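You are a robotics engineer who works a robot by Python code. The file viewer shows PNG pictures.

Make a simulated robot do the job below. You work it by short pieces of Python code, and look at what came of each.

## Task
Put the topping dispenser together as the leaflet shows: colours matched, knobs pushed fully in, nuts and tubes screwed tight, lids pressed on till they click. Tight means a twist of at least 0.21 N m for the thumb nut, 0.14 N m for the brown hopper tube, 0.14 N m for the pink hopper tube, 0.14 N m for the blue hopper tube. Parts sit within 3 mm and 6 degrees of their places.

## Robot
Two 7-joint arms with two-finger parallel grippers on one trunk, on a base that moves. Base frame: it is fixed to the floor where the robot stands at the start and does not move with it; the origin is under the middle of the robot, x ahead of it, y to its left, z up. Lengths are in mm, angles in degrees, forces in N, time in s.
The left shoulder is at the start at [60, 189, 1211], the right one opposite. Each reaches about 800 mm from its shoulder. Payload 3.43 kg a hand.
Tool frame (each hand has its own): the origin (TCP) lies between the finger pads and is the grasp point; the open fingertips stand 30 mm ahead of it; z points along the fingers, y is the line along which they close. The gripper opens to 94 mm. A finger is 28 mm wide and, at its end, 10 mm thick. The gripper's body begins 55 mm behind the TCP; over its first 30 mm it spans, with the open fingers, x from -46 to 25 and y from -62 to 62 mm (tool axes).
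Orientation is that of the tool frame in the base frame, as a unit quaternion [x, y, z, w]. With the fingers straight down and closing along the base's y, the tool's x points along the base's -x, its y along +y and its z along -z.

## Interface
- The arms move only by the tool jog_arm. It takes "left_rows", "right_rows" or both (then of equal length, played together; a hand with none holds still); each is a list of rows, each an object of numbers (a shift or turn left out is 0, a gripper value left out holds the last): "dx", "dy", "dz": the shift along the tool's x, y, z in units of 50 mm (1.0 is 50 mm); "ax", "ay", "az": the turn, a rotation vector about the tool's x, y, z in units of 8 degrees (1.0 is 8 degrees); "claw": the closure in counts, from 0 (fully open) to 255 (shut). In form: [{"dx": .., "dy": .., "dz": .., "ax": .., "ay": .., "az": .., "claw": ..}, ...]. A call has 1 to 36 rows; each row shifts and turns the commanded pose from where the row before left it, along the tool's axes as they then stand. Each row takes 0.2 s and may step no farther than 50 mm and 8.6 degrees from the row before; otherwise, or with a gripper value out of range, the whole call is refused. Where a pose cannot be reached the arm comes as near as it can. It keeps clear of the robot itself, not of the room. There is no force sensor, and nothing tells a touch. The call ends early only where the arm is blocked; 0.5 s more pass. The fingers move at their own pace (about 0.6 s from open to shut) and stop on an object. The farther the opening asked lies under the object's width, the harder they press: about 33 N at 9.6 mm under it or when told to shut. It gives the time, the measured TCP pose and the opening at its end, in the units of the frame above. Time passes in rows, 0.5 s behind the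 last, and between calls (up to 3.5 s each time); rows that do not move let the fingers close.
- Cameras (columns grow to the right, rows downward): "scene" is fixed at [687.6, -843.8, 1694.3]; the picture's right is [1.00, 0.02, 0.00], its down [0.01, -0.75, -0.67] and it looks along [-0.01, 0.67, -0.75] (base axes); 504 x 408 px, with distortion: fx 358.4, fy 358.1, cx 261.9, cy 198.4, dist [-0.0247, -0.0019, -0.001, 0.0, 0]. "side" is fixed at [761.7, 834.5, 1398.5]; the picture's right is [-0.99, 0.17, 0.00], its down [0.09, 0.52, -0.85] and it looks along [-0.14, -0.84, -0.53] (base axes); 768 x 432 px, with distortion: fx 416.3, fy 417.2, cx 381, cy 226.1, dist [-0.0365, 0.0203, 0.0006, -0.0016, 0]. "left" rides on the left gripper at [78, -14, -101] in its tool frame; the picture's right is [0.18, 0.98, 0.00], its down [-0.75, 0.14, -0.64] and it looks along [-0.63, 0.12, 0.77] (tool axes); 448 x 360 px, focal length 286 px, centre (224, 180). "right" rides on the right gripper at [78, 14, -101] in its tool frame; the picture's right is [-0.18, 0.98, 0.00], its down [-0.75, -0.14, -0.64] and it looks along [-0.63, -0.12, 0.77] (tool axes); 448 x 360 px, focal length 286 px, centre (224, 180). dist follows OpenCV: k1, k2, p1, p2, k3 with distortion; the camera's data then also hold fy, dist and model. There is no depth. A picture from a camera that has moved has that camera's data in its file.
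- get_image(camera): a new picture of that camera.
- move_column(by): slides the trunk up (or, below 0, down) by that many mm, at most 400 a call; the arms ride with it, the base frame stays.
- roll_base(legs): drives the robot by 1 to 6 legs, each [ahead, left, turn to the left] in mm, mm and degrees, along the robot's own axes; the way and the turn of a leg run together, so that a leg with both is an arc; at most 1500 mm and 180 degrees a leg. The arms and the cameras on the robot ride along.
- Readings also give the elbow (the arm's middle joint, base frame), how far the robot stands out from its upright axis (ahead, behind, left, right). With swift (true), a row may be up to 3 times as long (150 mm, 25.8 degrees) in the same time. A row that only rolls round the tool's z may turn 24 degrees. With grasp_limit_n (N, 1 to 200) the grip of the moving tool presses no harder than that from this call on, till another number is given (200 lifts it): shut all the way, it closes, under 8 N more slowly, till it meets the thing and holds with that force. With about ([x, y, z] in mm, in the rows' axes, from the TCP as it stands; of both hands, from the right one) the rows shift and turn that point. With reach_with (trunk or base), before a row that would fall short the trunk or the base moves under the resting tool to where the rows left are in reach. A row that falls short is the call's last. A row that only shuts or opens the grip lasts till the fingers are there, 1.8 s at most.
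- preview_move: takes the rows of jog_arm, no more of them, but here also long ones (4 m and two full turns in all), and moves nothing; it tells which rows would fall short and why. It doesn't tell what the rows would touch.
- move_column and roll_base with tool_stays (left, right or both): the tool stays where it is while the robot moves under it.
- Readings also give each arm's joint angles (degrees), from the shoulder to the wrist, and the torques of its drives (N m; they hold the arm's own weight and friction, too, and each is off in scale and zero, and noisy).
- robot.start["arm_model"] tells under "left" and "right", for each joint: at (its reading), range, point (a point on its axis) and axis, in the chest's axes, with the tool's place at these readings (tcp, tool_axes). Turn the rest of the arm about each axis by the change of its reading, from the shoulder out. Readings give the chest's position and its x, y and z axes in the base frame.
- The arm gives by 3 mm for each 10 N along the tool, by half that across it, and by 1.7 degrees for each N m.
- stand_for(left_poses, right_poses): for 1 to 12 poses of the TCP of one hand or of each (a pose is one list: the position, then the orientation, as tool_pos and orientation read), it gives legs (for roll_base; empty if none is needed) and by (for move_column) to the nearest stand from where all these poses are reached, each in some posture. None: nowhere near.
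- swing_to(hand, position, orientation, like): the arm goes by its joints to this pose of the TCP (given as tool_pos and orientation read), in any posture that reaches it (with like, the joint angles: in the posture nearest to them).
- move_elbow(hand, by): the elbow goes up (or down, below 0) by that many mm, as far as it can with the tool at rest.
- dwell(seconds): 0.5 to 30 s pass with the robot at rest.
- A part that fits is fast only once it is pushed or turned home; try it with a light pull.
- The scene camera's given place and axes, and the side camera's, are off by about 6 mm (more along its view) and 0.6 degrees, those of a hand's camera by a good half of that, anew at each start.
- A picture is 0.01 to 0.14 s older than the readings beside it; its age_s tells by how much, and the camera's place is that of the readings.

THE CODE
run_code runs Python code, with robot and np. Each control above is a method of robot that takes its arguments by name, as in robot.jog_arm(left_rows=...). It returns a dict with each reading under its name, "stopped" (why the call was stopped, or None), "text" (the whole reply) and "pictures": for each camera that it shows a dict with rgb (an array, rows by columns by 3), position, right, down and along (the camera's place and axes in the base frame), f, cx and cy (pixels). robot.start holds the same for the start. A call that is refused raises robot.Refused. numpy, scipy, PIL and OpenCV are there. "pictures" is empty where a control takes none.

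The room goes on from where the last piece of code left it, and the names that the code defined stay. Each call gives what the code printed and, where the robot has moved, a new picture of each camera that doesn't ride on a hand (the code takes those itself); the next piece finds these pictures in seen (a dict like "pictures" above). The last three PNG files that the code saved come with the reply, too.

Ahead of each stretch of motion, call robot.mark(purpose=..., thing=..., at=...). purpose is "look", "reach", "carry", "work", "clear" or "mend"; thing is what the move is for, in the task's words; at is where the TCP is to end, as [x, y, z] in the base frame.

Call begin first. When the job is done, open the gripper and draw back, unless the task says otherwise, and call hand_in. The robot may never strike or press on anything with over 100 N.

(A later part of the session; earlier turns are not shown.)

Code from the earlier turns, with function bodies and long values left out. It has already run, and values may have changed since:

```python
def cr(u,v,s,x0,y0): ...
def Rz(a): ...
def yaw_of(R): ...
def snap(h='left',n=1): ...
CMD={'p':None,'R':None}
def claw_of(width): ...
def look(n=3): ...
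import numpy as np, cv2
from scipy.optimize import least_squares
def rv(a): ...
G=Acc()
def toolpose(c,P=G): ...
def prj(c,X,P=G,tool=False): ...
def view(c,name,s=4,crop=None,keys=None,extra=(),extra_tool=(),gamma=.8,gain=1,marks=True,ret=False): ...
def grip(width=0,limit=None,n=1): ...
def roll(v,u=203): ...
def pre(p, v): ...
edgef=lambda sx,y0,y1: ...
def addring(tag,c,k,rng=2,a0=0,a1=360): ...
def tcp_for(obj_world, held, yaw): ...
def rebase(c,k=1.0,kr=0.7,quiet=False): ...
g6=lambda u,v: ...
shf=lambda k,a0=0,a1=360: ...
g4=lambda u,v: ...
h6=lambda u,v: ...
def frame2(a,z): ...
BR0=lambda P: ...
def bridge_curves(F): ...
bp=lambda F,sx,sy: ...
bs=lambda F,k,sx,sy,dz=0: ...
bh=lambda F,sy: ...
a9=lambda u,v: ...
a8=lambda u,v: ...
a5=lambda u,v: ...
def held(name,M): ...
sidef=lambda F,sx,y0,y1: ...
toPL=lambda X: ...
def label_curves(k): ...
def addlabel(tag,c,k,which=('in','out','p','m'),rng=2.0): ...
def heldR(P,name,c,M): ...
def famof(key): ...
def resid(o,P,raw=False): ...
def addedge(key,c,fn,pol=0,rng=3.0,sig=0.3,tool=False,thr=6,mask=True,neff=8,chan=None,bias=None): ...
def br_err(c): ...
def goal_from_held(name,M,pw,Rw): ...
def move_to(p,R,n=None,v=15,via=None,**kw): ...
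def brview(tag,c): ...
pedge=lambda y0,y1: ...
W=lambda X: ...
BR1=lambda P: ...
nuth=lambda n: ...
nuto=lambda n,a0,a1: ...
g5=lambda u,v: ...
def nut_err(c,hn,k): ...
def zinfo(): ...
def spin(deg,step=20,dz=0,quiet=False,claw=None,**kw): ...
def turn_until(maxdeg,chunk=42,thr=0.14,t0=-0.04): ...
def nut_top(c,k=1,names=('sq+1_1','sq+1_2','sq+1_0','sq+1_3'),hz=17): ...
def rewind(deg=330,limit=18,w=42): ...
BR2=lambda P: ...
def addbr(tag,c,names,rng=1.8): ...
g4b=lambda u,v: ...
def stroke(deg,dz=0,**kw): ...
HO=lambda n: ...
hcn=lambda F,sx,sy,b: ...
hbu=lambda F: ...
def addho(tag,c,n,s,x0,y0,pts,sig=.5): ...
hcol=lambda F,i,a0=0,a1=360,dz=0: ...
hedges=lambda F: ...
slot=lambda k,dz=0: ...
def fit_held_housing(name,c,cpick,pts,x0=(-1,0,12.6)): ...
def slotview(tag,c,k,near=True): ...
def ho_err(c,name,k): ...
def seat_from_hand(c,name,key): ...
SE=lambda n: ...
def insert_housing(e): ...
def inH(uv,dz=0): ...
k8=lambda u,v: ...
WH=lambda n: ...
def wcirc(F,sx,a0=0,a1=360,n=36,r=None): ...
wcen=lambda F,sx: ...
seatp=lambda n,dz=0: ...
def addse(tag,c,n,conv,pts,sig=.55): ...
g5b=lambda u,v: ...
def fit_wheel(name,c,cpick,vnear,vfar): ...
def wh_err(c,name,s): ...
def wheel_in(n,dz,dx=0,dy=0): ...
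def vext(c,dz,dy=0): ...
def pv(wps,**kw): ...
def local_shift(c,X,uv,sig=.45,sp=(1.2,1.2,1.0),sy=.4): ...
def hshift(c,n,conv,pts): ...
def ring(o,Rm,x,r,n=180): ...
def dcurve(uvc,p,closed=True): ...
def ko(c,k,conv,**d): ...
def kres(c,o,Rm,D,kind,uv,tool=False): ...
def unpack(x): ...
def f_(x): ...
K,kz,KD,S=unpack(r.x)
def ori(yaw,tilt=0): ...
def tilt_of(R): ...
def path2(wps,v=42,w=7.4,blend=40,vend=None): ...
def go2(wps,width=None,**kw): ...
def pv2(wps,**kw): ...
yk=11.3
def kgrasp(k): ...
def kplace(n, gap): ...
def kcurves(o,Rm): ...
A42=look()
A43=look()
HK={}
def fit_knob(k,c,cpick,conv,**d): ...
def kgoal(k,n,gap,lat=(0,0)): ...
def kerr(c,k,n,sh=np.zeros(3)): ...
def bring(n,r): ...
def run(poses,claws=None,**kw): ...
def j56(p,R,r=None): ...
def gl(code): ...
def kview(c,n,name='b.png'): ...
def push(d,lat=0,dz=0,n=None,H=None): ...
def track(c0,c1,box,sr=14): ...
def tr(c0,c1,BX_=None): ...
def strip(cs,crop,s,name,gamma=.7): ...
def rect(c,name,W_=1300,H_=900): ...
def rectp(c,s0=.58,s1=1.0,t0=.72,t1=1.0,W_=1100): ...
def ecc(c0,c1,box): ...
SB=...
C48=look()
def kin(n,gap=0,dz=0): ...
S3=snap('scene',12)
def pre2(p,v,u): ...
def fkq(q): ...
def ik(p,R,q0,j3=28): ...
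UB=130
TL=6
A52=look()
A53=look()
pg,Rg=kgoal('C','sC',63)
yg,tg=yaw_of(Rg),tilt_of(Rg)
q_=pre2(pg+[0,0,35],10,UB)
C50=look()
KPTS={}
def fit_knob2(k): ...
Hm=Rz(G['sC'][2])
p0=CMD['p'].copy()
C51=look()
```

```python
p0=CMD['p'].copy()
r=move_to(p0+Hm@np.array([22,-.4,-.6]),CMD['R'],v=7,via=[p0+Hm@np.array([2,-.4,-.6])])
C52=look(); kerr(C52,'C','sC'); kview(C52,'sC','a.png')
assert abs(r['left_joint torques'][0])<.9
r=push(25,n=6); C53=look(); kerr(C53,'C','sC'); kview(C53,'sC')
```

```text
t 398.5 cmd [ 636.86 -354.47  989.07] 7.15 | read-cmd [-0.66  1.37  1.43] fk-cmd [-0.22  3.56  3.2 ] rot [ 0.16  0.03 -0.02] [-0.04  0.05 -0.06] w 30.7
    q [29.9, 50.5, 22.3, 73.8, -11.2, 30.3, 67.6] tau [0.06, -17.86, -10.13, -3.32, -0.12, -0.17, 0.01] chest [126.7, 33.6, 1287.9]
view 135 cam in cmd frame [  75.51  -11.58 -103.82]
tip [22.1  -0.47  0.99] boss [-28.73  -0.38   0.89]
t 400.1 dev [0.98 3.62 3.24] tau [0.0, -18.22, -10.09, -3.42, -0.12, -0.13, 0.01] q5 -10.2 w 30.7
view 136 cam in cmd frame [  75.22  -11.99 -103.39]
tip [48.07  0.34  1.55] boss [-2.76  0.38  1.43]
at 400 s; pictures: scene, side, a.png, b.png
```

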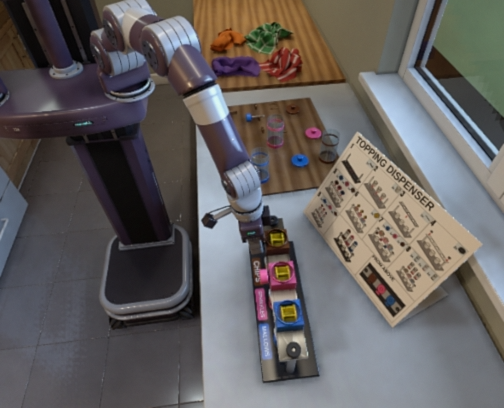

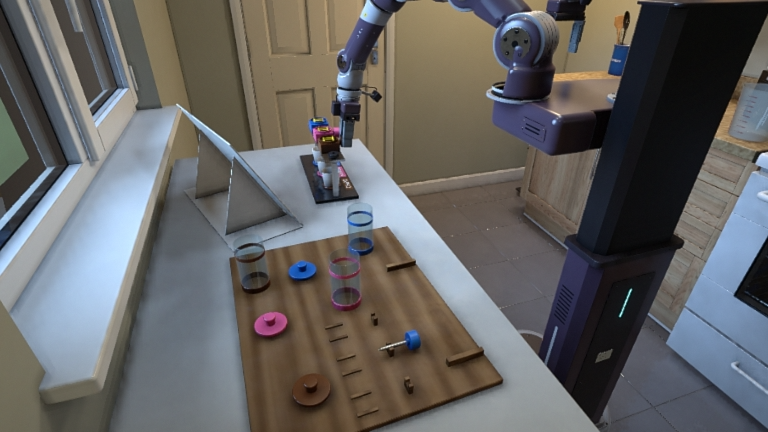

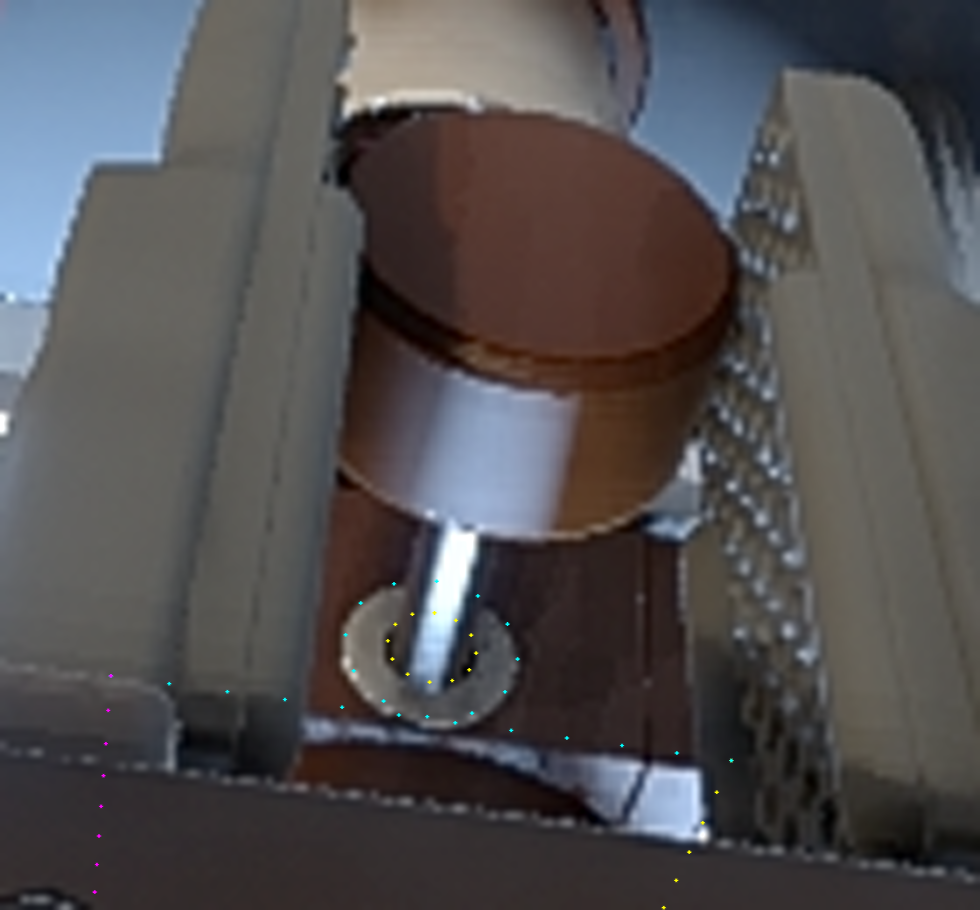

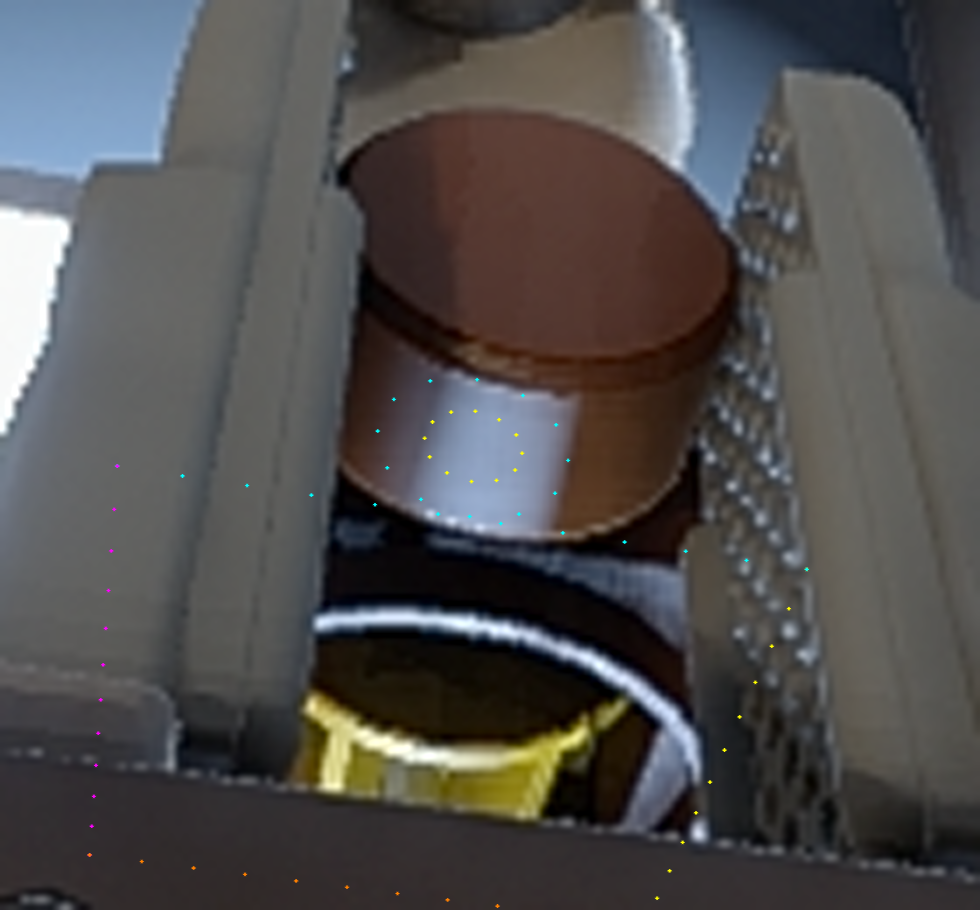

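```python
r=push(6.5,dz=-.6,n=4); C54=look(); kerr(C54,'C','sC')
if r['left_joint torques'][0]<1.3:
    r=push(2,n=2); C54=look(); kerr(C54,'C','sC')
kview(C54,'sC'); S4=snap('scene',6); print({k:ecc(S3,S4,b) for k,b in SB.items()})
```

```text
t 401.3 dev [-2.31  3.63  2.42] tau [2.52, -18.31, -10.48, -4.16, -0.67, -0.51, 0.01] q5 -9.7 w 30.7
view 137 cam in cmd frame [  77.69  -10.66 -103.78]
tip [51.25  0.66 -0.08] boss [0.42 0.76 0.05]
{'blue': (-0.0, 0.05, 0.992), 'nut': (-0.07, -0.03, 0.997), 'plate': (-0.04, 0.05, 0.999), 'pink': (-0.04, -0.07, 0.973), 'leaf': (-0.0, -0.01, 0.999)}
at 401 s; pictures: scene, side, b.png
```

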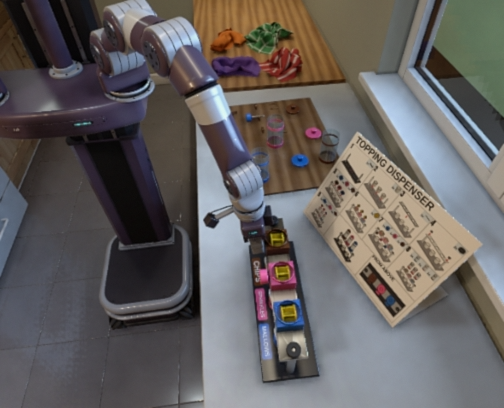

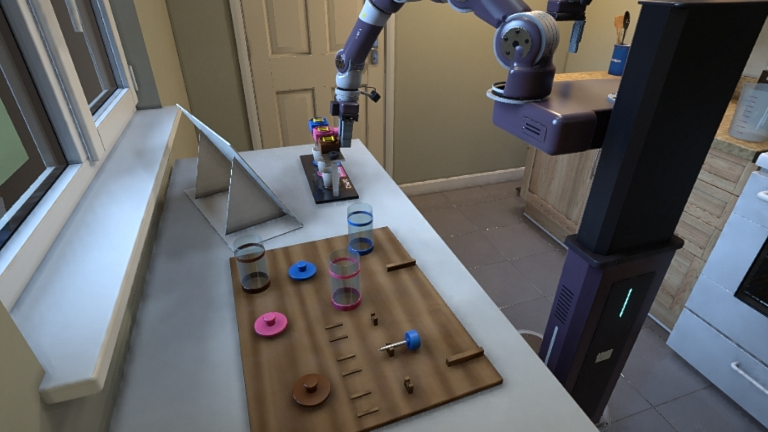

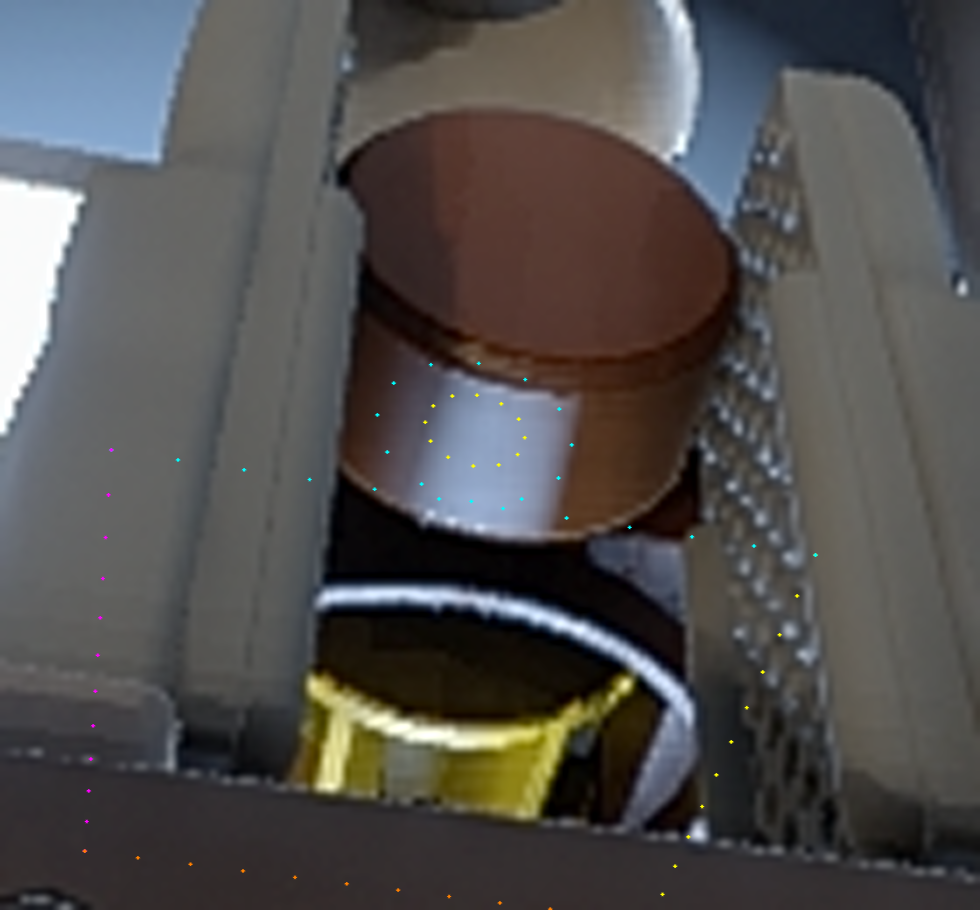

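```python
pt=CMD['p']+Hm@np.array([-25,8,45])
robot.mark(purpose='clear',thing='brown knob',at=[float(x) for x in pt])
run([(CMD['p']-Hm[:,0]*1.2,CMD['R'])],[claw_of(50)],check=False); C55=look()
move_to(pt,ori(7.2,6),v=20)
C56=look()
view(C55,'a.png',7,crop=(150,110,290,240),marks=False,extra=hedges(SE('sC'))+kin('sC')[:2],gamma=.6)
view(C56,'b.png',3,marks=False,extra=hedges(SE('sC'))+kin('sC')[:2]+hedges(SE('sP'))+kin('sP')[:2])
S5=snap('scene',12); view(S5,'c.png',10,crop=(235,215,325,305),marks=False,gamma=.7)
```

```text
t 402.2 cmd [ 666.93 -350.75  988.47] 7.15 | read-cmd [0.17 1.15 1.53] fk-cmd [1.21 2.19 2.48] rot [ 0.15  0.14 -0.02] [ 0.11  0.12 -0.02] w 49.8
    q [32.9, 54.0, 20.0, 69.4, -10.0, 33.3, 63.3] tau [-0.05, -17.93, -10.12, -3.47, -0.05, -0.17, -0.02] chest [128.3, 32.5, 1287.3]
view 139 cam in cmd frame [  75.39  -10.7  -103.61]
t 403.3 cmd [ 642.33 -345.73 1033.47] 7.20 | read-cmd [-0.23  3.63  0.83] fk-cmd [0.95 3.7  2.1 ] rot [ 0.23 -0.3  -0.19] [ 0.09 -0.17 -0.05] w 49.8
    q [31.3, 44.1, 21.6, 77.5, -9.4, 33.8, 64.4] tau [-0.15, -16.02, -10.27, -3.83, 0.08, -0.06, -0.08] chest [128.2, 32.7, 1287.3]
view 140 cam in cmd frame [  76.32  -11.3  -102.67]
at 403 s; pictures: scene, side, a.png, b.png, c.png
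```

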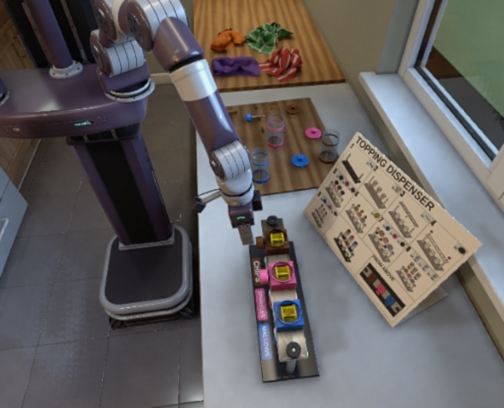

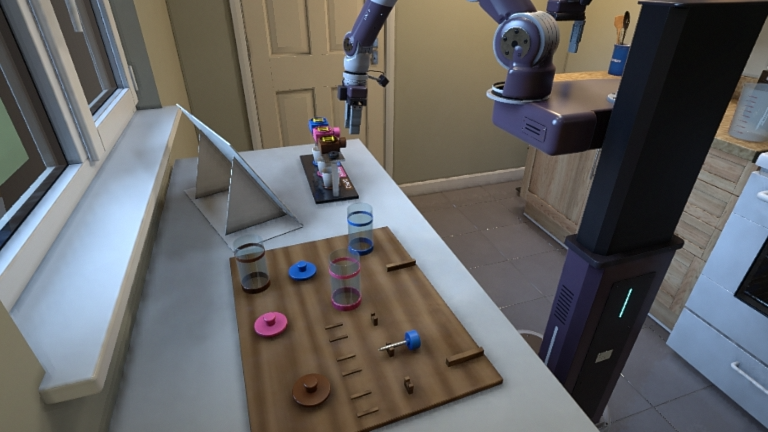

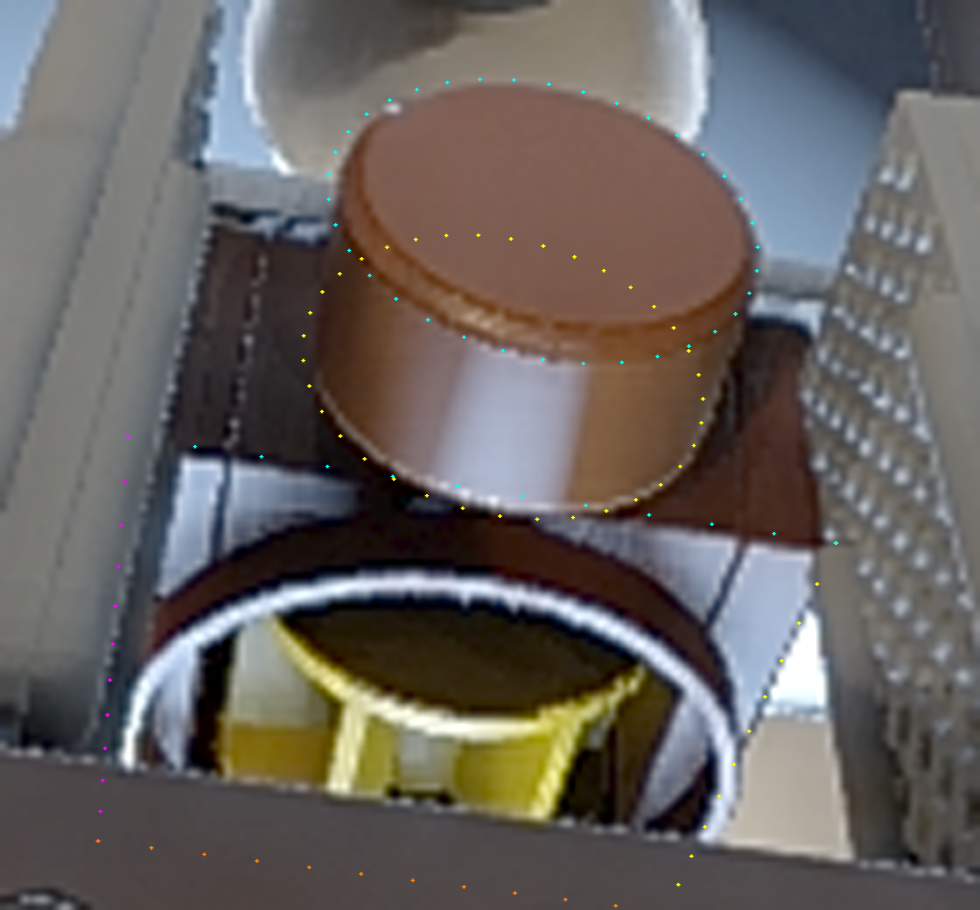

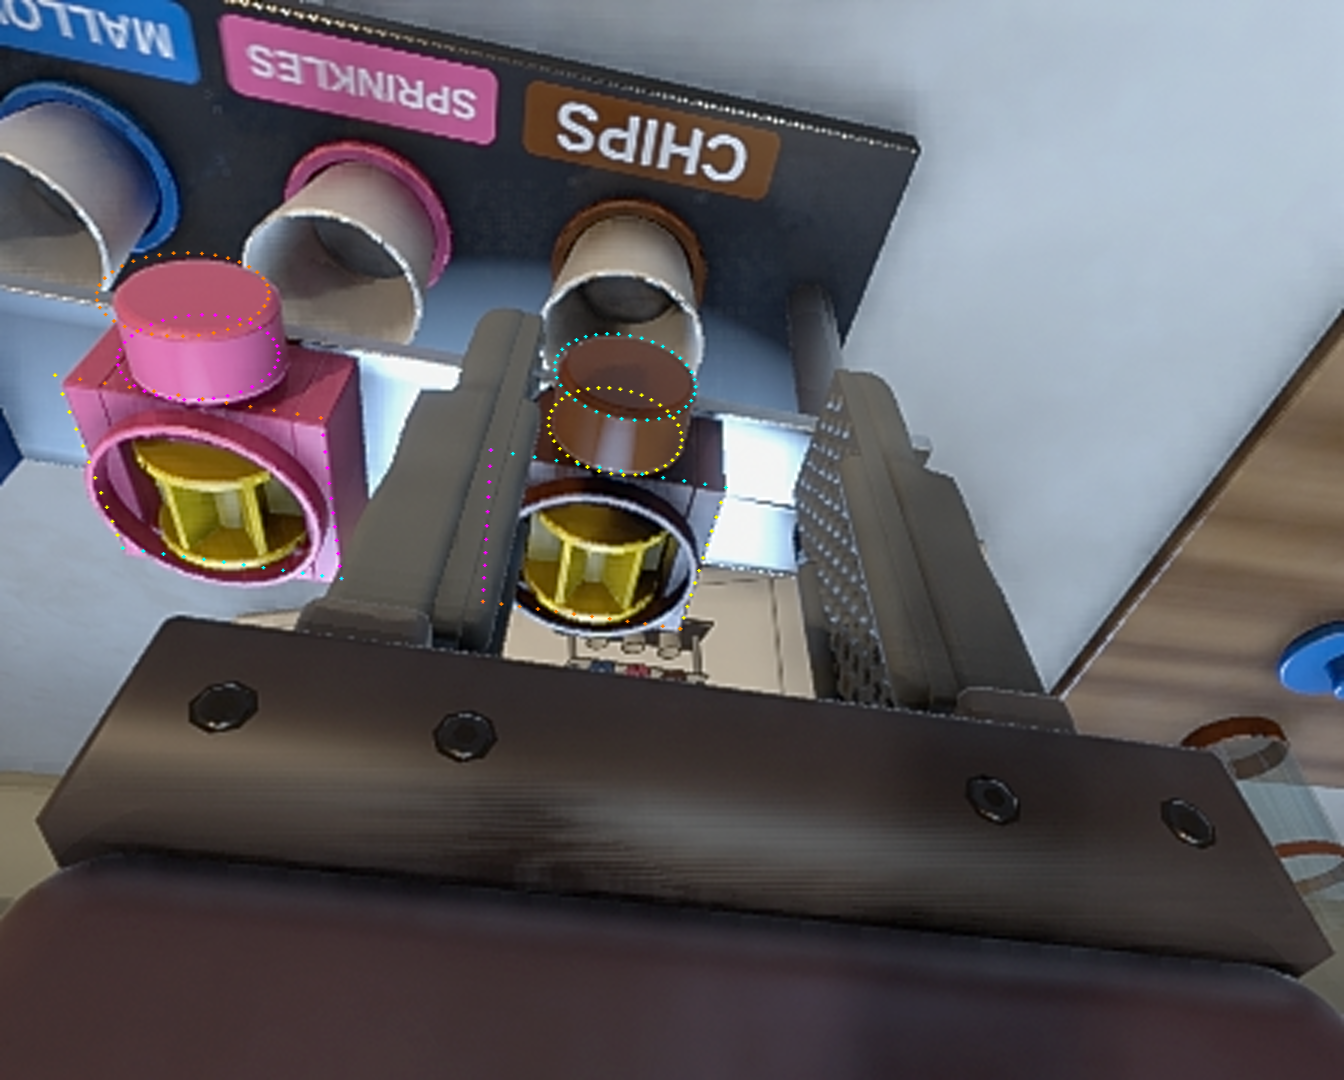

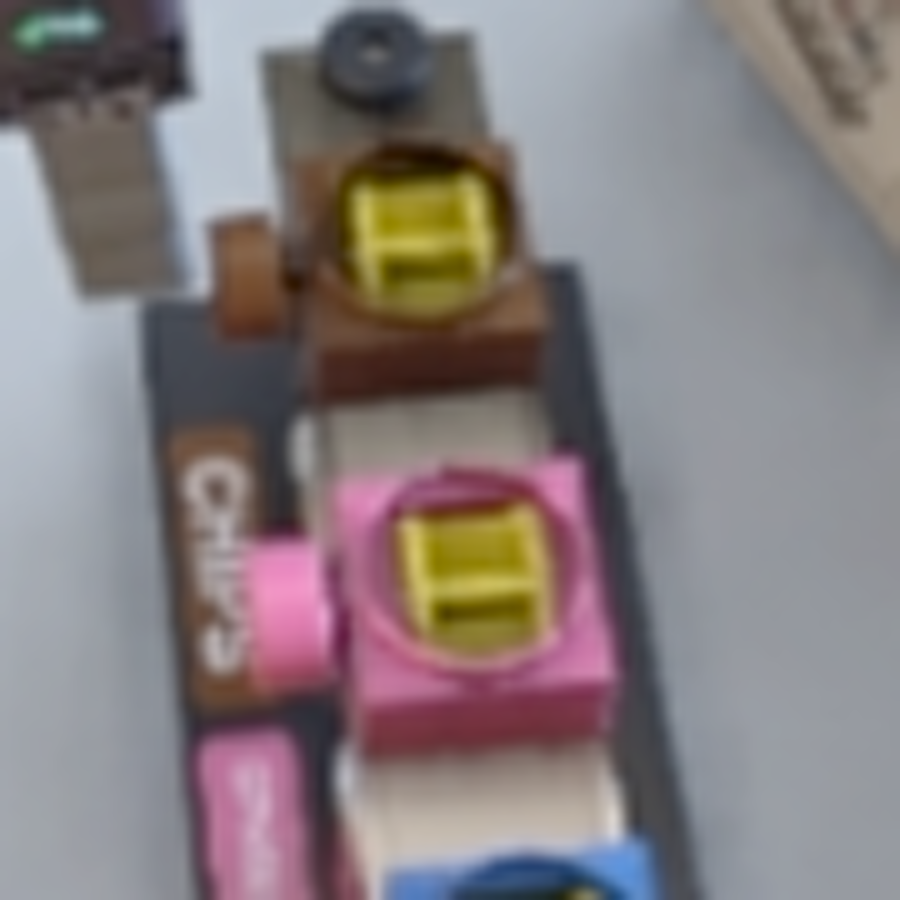

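```python
view(C56,'a.png',9,crop=(10,80,135,205),marks=False,gamma=.7)
view(C56,'b.png',9,crop=(160,105,260,220),marks=False,gamma=.55)
view(C50,'c.png',9,crop=(10,165,135,245),marks=False,gamma=.7)
```

```text
at 403 s; pictures: a.png, b.png, c.png
```

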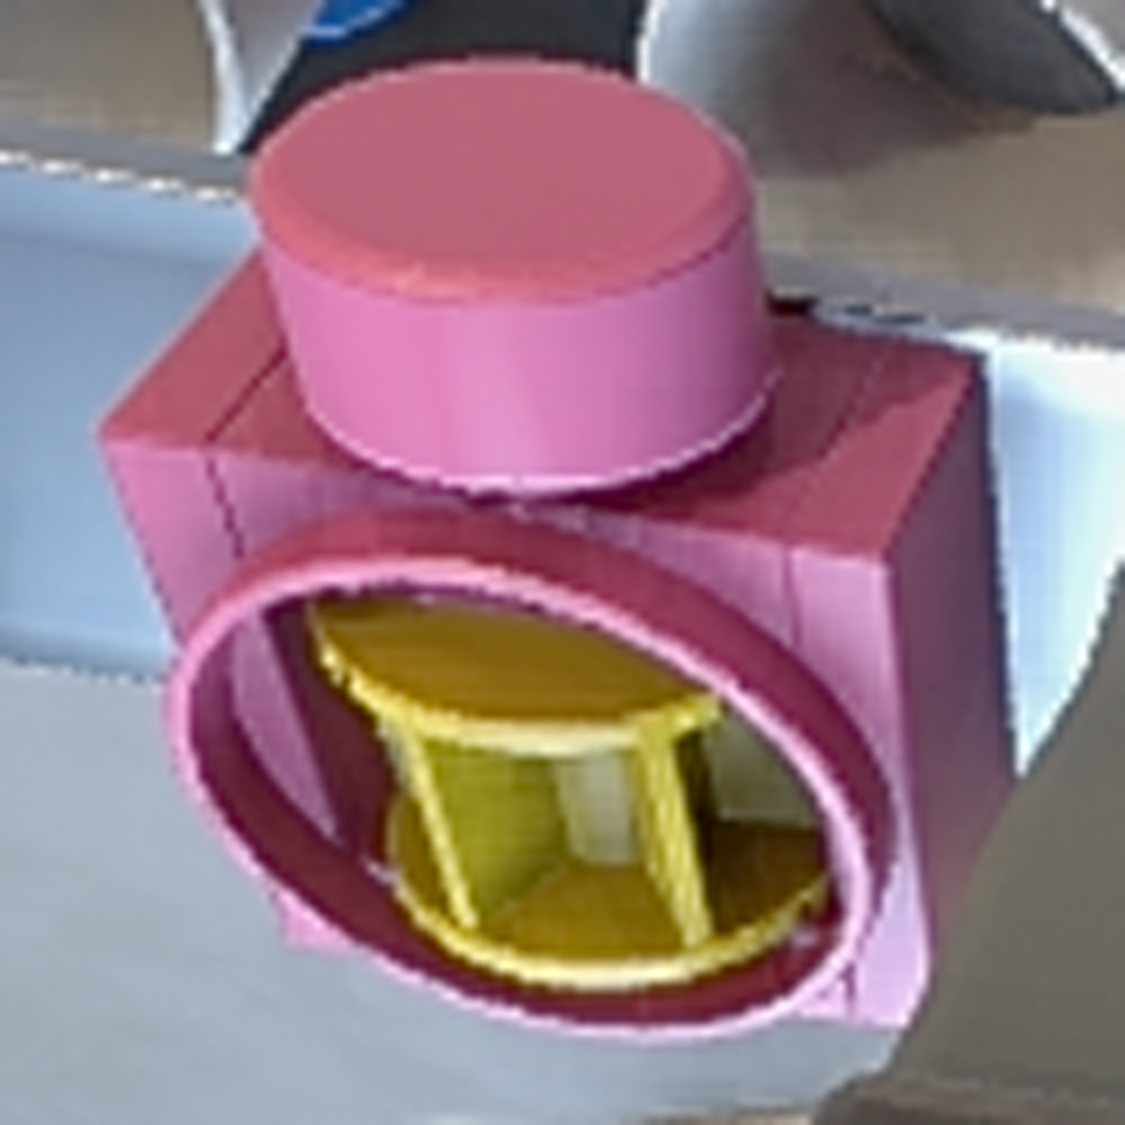

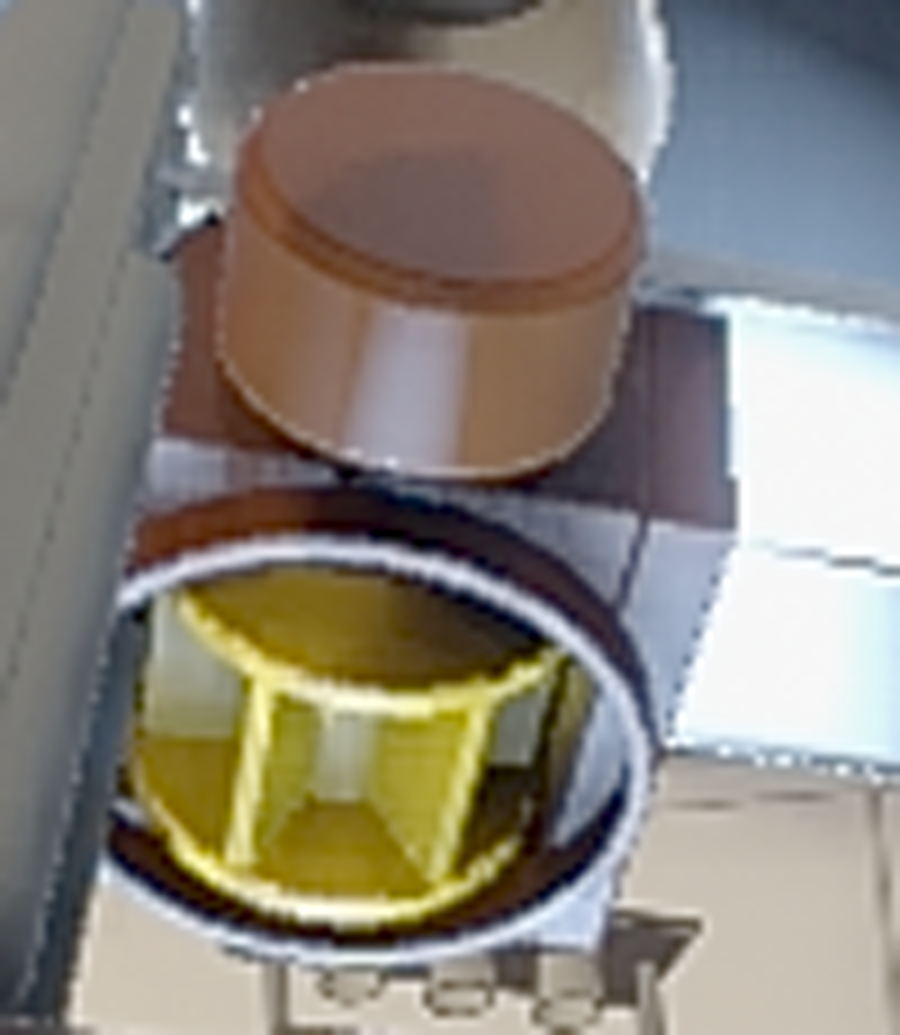

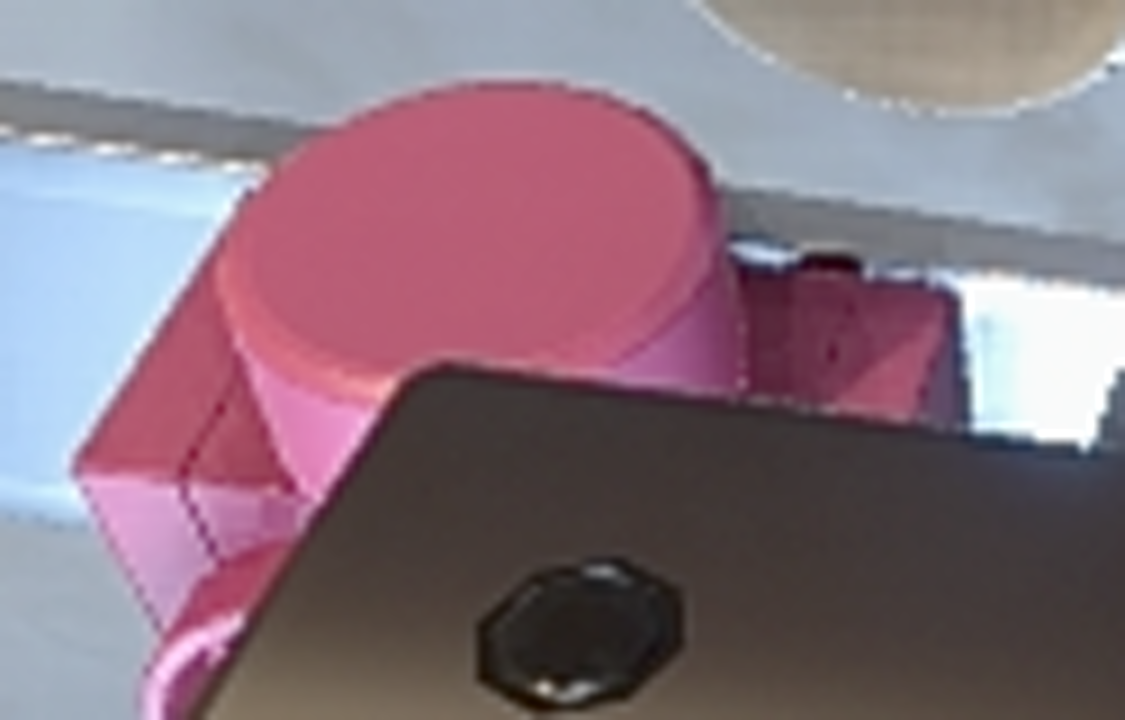

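```python
def fit6(n,obs,sv=.6):
    hd=G['hoD']; ids=[o_[0]['id'] for o_ in obs]; c0=seatp(n,-hd[2])
    def f_(x):
        Rm=Rz(G[n][2])@rv(x[3:6]); r=[]
        for j,(c,conv,pts) in enumerate(obs):
            for (sx,sy,b),uv in pts.items():
                X=c0+Rz(G[n][2])@x[:3]+Rm@np.array([sx*hd[0],sy*hd[1],(1-b)*hd[2]])+x[6+3*j:9+3*j]; r+=list((prj(c,np.array([X]))[0]-conv(*uv))/.4)
        return np.r_[r,x[6:]/sv,x[:3]/3,x[3:6]/4]
    r=least_squares(f_,np.zeros(6+3*len(obs))); sd=np.sqrt(np.diag(np.linalg.inv(r.jac.T@r.jac)))[:6]
    print(n,'shift',r.x[:3],'rot',r.x[3:6],'sd',sd,'rms',np.sqrt((r.fun**2).mean())); return r.x
fit6('sP',[(C56,lambda u,v:cr(u,v,9,10,80),{(-1,-1,0):(99,435),(-1,1,0):(886,562),(-1,1,1):(975,352),(1,-1,0):(289,944),(1,1,0):(932,1030)}),
 (C48,lambda u,v:cr(u,v,7,150,90),{(-1,1,0):(664,431),(-1,1,1):(668,243),(1,1,0):(551,723)}),
 (C50,lambda u,v:cr(u,v,9,10,165),{(-1,-1,0):(73,469),(-1,1,1):(955,290)})])
fit6('sC',[(C56,lambda u,v:cr(u,v,9,160,105),{(-1,1,0):(737,529),(-1,1,1):(726,318),(1,1,0):(599,950)})])
print([ (n,Rz(-G['br2'][2])@(np.r_[G[n][:2],0]-np.r_[G['br2'][:2],0])) for n in('sC','sP','sB')])
```

```text
sP shift [ 3.3   0.08 -0.87] rot [-0.46 -0.06 -0.34] sd [0.61 0.41 0.51 0.33 0.32 0.23] rms 0.6162184425424013
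sC shift [ 1.39 -0.08  0.27] rot [-0.69 -0.23 -0.2 ] sd [1.39 0.73 1.38 0.88 0.68 0.48] rms 0.14504455937553165
[('sC', array([ 0.89, 93.77,  0.  ])), ('sP', array([-0.3 , -0.15,  0.  ])), ('sB', array([  0.2 , -94.87,   0.  ]))]
at 403 s; pictures: none, as the robot has not moved
```

```python
gB=kgrasp('B')
robot.mark(purpose='reach',thing='blue knob',at=[float(x) for x in gB])
q_=pre2(gB+[0,0,150],62,126); print(gB,q_)
go2([([660,-250,1045],8,TL),([715,0,1040],10,TL),([690,200,1030],yk,TL),(q_+[14,-14,0],yk,TL)],blend=90,vend=15)
roll(62,126)
go2([(gB+[0,0,110],yk,TL),(gB+[0,0,50],yk,TL)],v=35,vend=10)
A60=look()
view(A60,'a.png',4,crop=(100,30,340,270),marks=False,extra=kcurves(np.r_[K['B'][:2],kz],Rz(K['B'][2])))
```

```text
[610.95 333.4  867.13] [ 618.24  286.86 1017.13]
t 407.9 cmd [ 632.24  272.86 1017.13] 11.30 | read-cmd [0.16 2.54 3.57] fk-cmd [-0.48  3.09  3.65] rot [0.09 0.02 0.08] [ 0.04  0.03 -0.01] w 49.8
    q [123.4, 34.6, 29.4, 91.6, 9.1, 19.4, -39.7] tau [-0.25, -14.73, -9.14, -2.75, 0.11, -0.16, -0.02] chest [127.0, 35.3, 1287.8]
t 408.7 rolled [-47.1, 0.2, -0.1] base uv [128.8   61.81] -80.9 cmd [ 623.84  330.68 1017.13] 11.22 zread 1016.5 1019.1585906286417 w 49.8
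t 410.4 cmd [610.95 333.4  917.13] 11.30 | read-cmd [-0.05 -8.7   3.47] fk-cmd [ 0.89 -7.47  4.04] rot [ 0.09  0.13 -0.03] [-0.03  0.04 -0.14] w 49.8
    q [125.1, 48.3, 35.2, 81.2, 17.5, 10.7, -50.0] tau [-0.07, -15.73, -8.39, -1.86, 0.17, -0.2, -0.08] chest [119.1, 82.9, 1288.0]
view 142 cam in cmd frame [  75.55  -21.05 -104.34]
at 410 s; pictures: scene, side, a.png
```

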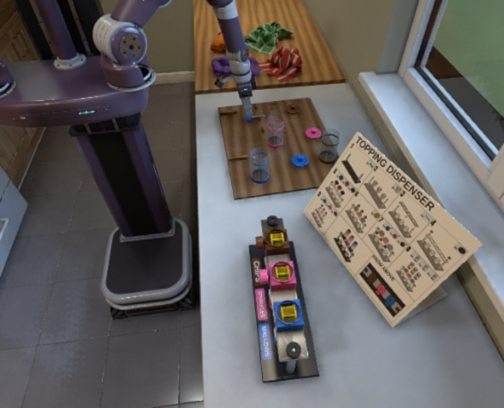

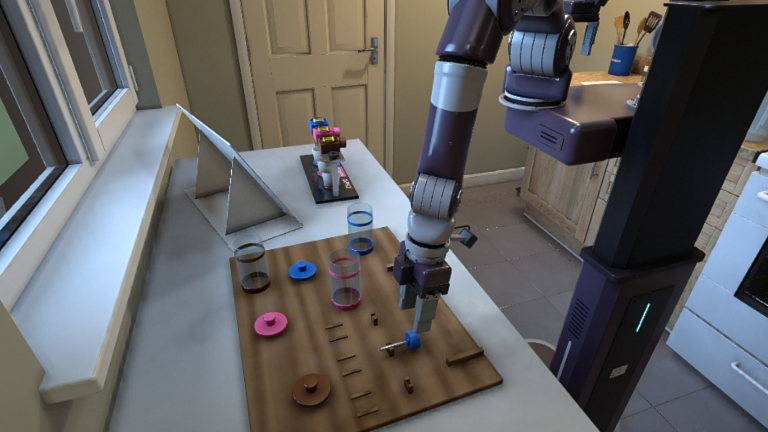

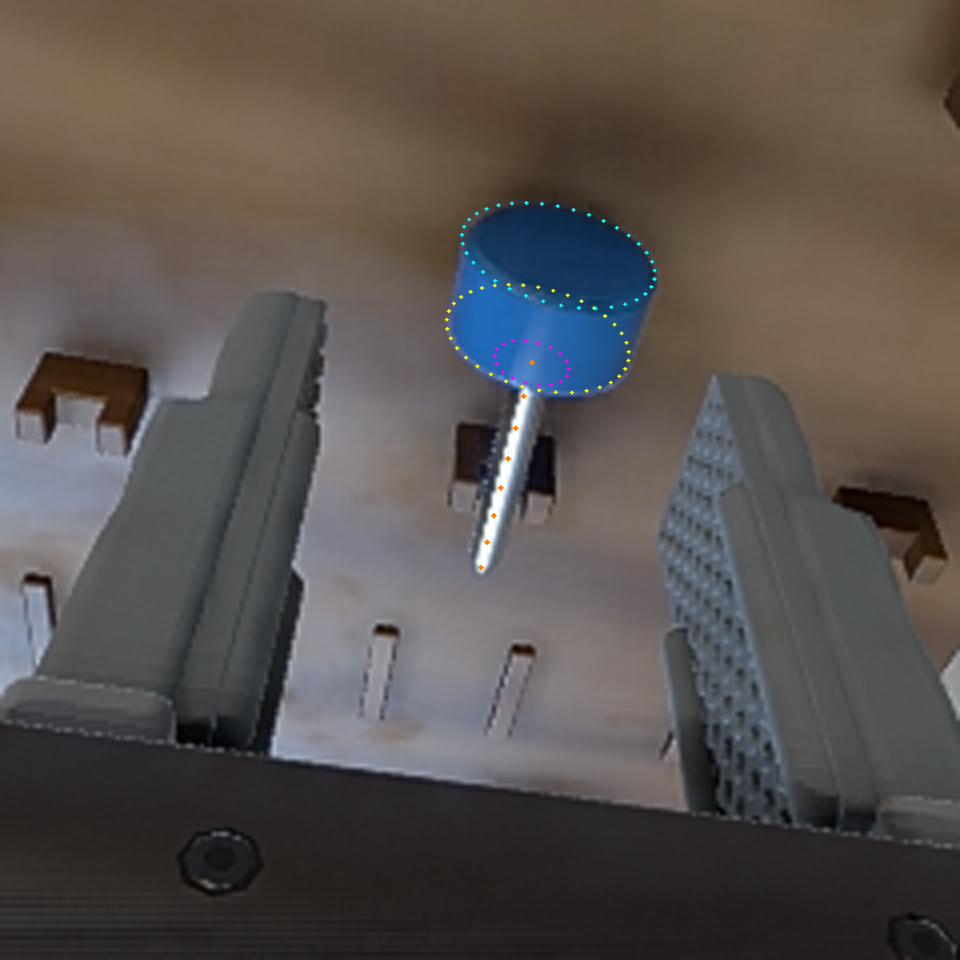

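```python
rebase(A60,.92,.5)
go2([(gB+[0,0,28],yk,TL),(gB,yk,TL)],v=18,vend=5,blend=10)
A61=look(); tp,tR=toolpose(A61); dk=tR.T@(np.r_[K['B'][:2],kz]-tp); print(tp-gB,dk)
assert abs(dk[1])<2.0 and abs(dk[2]-22.4)<2.5
grip(0,28)
A62=look()
robot.mark(purpose='carry',thing='blue knob to the blue housing',at=[float(x) for x in kplace('sB',60)])
go2([(CMD['p']+[0,0,60],yk,TL)],v=25,vend=20)
A63=look()
view(A62,'a.png',7,crop=(160,100,290,240),marks=False,extra=kcurves(np.r_[K['B'][:2],kz],Rz(K['B'][2])),gamma=.6)
view(A63,'b.png',7,crop=(160,100,290,240),marks=False,gamma=.6)
```

```text
rebase [ 1.54 -7.67  3.49] [ 0.09  0.07 -0.12]
t 412.0 cmd [610.95 333.4  867.13] 11.30 | read-cmd [-0.15 -3.1  -1.43] fk-cmd [-0.97 -0.63 -0.19] rot [ 0.09  0.13 -0.03] [ 0.01  0.02 -0.1 ] w 49.8
    q [126.0, 57.9, 36.5, 71.8, 20.6, 9.3, -54.0] tau [0.12, -16.36, -8.07, -2.18, 0.16, -0.19, -0.08] chest [119.1, 83.1, 1288.0]
view 143 cam in cmd frame [  77.15  -14.09 -100.19]
[ 0.13 -1.42 -1.04] [-13.2    1.42  21.33]
t 413.3 cmd [610.95 333.4  867.13] 11.30 | read-cmd [-0.35 -3.2  -1.13] fk-cmd [-1.2  -0.75  0.31] rot [-0.09 -0.34 -0.16] [-0.22 -0.27 -0.07] w 31.1
    q [126.2, 57.3, 37.6, 71.1, 22.4, 9.6, -55.9] tau [0.26, -16.3, -8.33, -2.21, 0.06, -0.06, -0.03] chest [119.1, 83.1, 1288.0]
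view 144 cam in cmd frame [  77.8   -15.48 -100.56]
t 414.7 cmd [610.95 333.4  927.13] 11.30 | read-cmd [-0.15 -1.6  -1.93] fk-cmd [ 0.25 -0.03 -0.63] rot [-0.23 -0.13 -0.17] [-0.19 -0.26 -0.05] w 31.1
    q [126.1, 47.4, 35.7, 80.3, 17.6, 12.0, -50.9] tau [0.05, -15.39, -8.55, -2.54, 0.17, -0.19, -0.08] chest [119.2, 83.2, 1287.9]
view 145 cam in cmd frame [ 75.59 -14.21 -99.62]
at 415 s; pictures: scene, side, a.png, b.png
```

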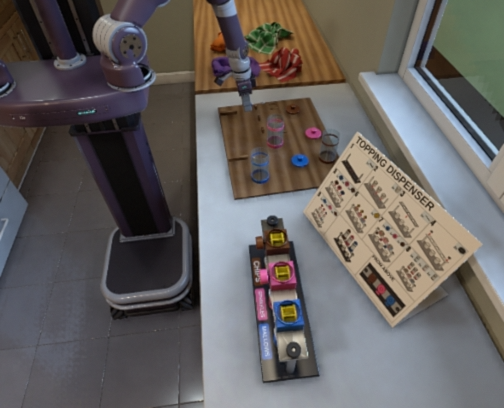

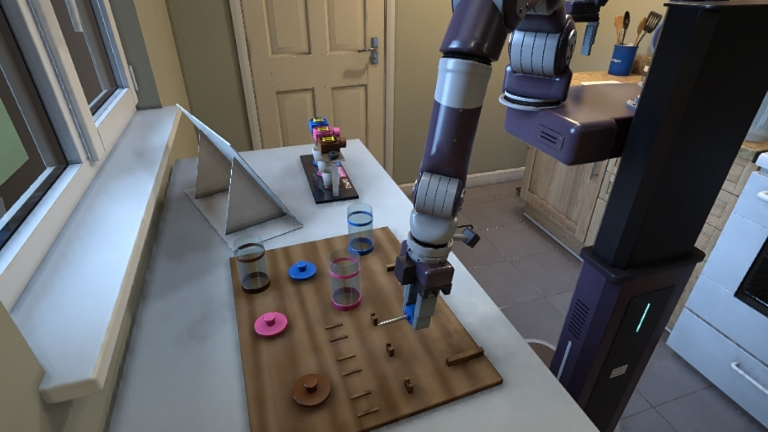

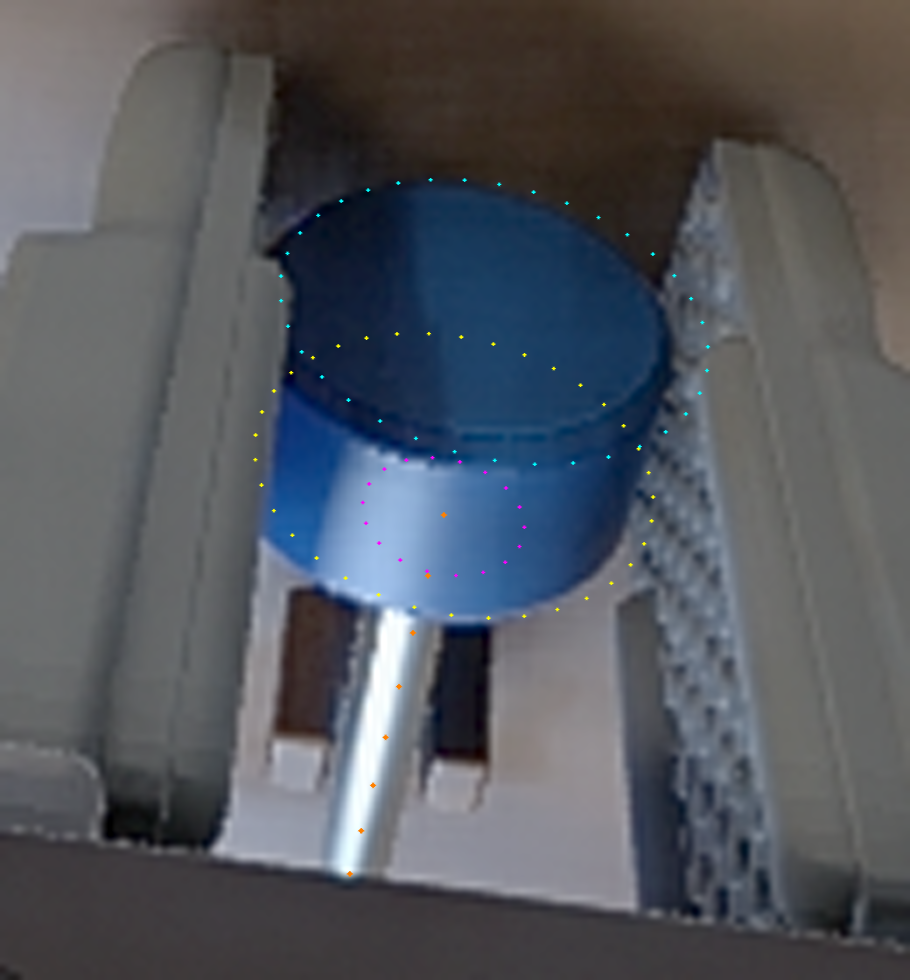

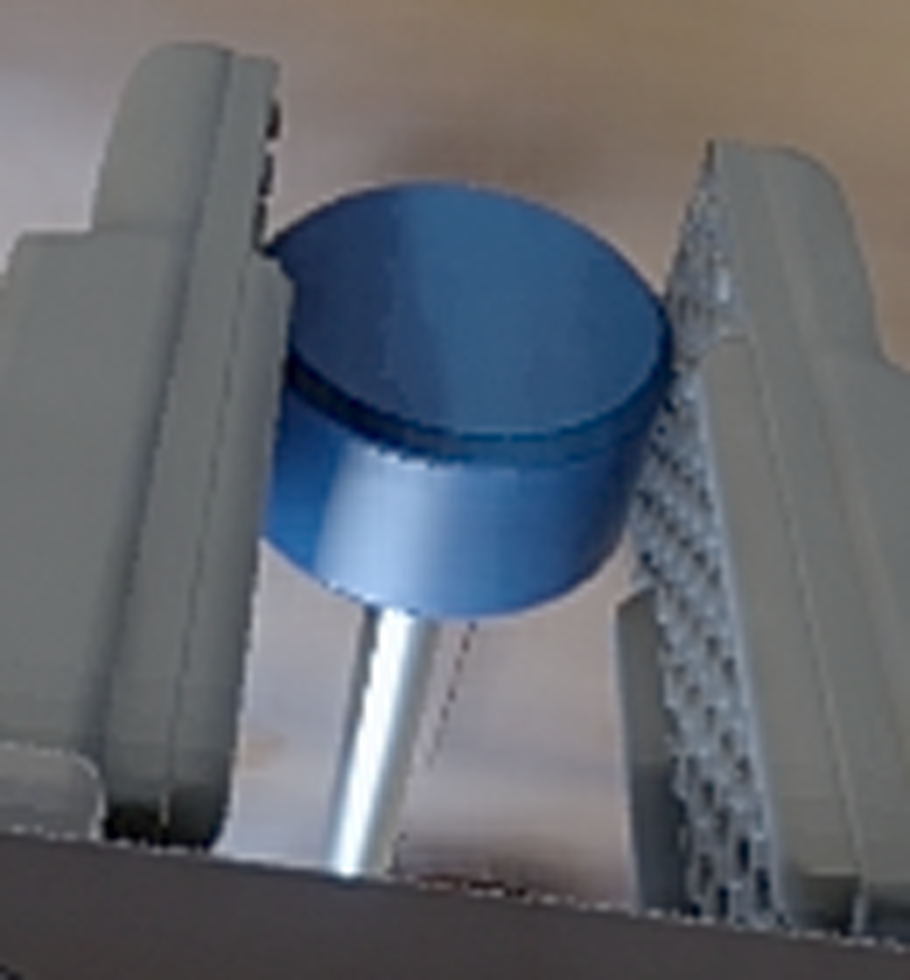

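```python
KPTS['B']=(A63,A62,6,dict(o=[(430,181),(540,205),(330,212),(630,272),(672,355),(510,473),(410,458),(335,422),(610,456)],i=[(470,620),(555,598),(355,600),(285,556),(612,540)],s=[(358,615),(323,850),(440,628),(390,850)]))
HK['B']=fit_knob2('B')
pg,Rg=kgoal('B','sB',63); yg,tg=yaw_of(Rg),tilt_of(Rg); print(pg,yg,tg)
q_=pre2(pg+[-4,0,48],-175,UB); print(q_)
go2([([630,325,1020],yk,TL),([705,110,1035],9,TL),([690,-120,1040],7,TL),(q_,yg,tg)],blend=90,vend=15)
roll(-175,UB)
go2([(pg,yg,tg)],v=15,vend=6)
C60=look(); kerr(C60,'B','sB')
view(C60,'a.png',3,marks=False,extra=hedges(SE('sB'))+[bring('sB',8)]+hedges(SE('sP')))
view(C60,'b.png',7,crop=(160,100,290,240),marks=False,extra=[bring('sB',8)],extra_tool=kcurves(*HK['B']),gamma=.6)
```

```text
B held [-13.66   0.48  21.55   1.99   0.53  15.74  15.27   3.35  56.33] prior [-13.26   0.    21.91] rms 1.1581767067265594
[ 625.2  -543.71  989.09] 5.2362252359438965 6.5266420206130045
[ 582.56 -310.18 1037.09]
t 419.9 cmd [ 582.56 -310.18 1037.09] 5.24 | read-cmd [ 1.14 -2.62  0.21] fk-cmd [ 1.58 -1.15  0.45] rot [-0.19 -0.14  0.26] [-0.31 -0.13  0.26] w 31.1
    q [25.0, 38.5, 27.3, 79.9, -11.0, 31.3, 70.8] tau [0.11, -15.34, -10.19, -3.77, -0.03, -0.09, -0.03] chest [119.8, 80.2, 1287.2]
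t 422.4 rolled [236.7, 1.2, 0.0] base uv [ 131.37 -178.83] -81.0 cmd [ 621.77 -544.72 1037.09] 5.33 zread 1037.5 1038.4271152514498 w 31.1
t 423.8 cmd [ 625.2  -543.71  989.09] 5.24 | read-cmd [-0.3  -0.59 -0.69] fk-cmd [-1.08  0.89  0.52] rot [-0.19 -0.14  0.26] [-0.24 -0.16  0.26] w 31.1
    q [25.4, 45.1, 28.9, 76.1, -12.7, 27.0, 72.3] tau [-0.07, -16.73, -9.68, -3.25, -0.05, -0.17, -0.02] chest [156.8, -152.9, 1287.8]
view 146 cam in cmd frame [  76.79  -14.24 -100.08]
tip [-11.9    0.07  -0.43] boss [-62.73  -0.15  -0.52]
at 424 s; pictures: scene, side, a.png, b.png
```

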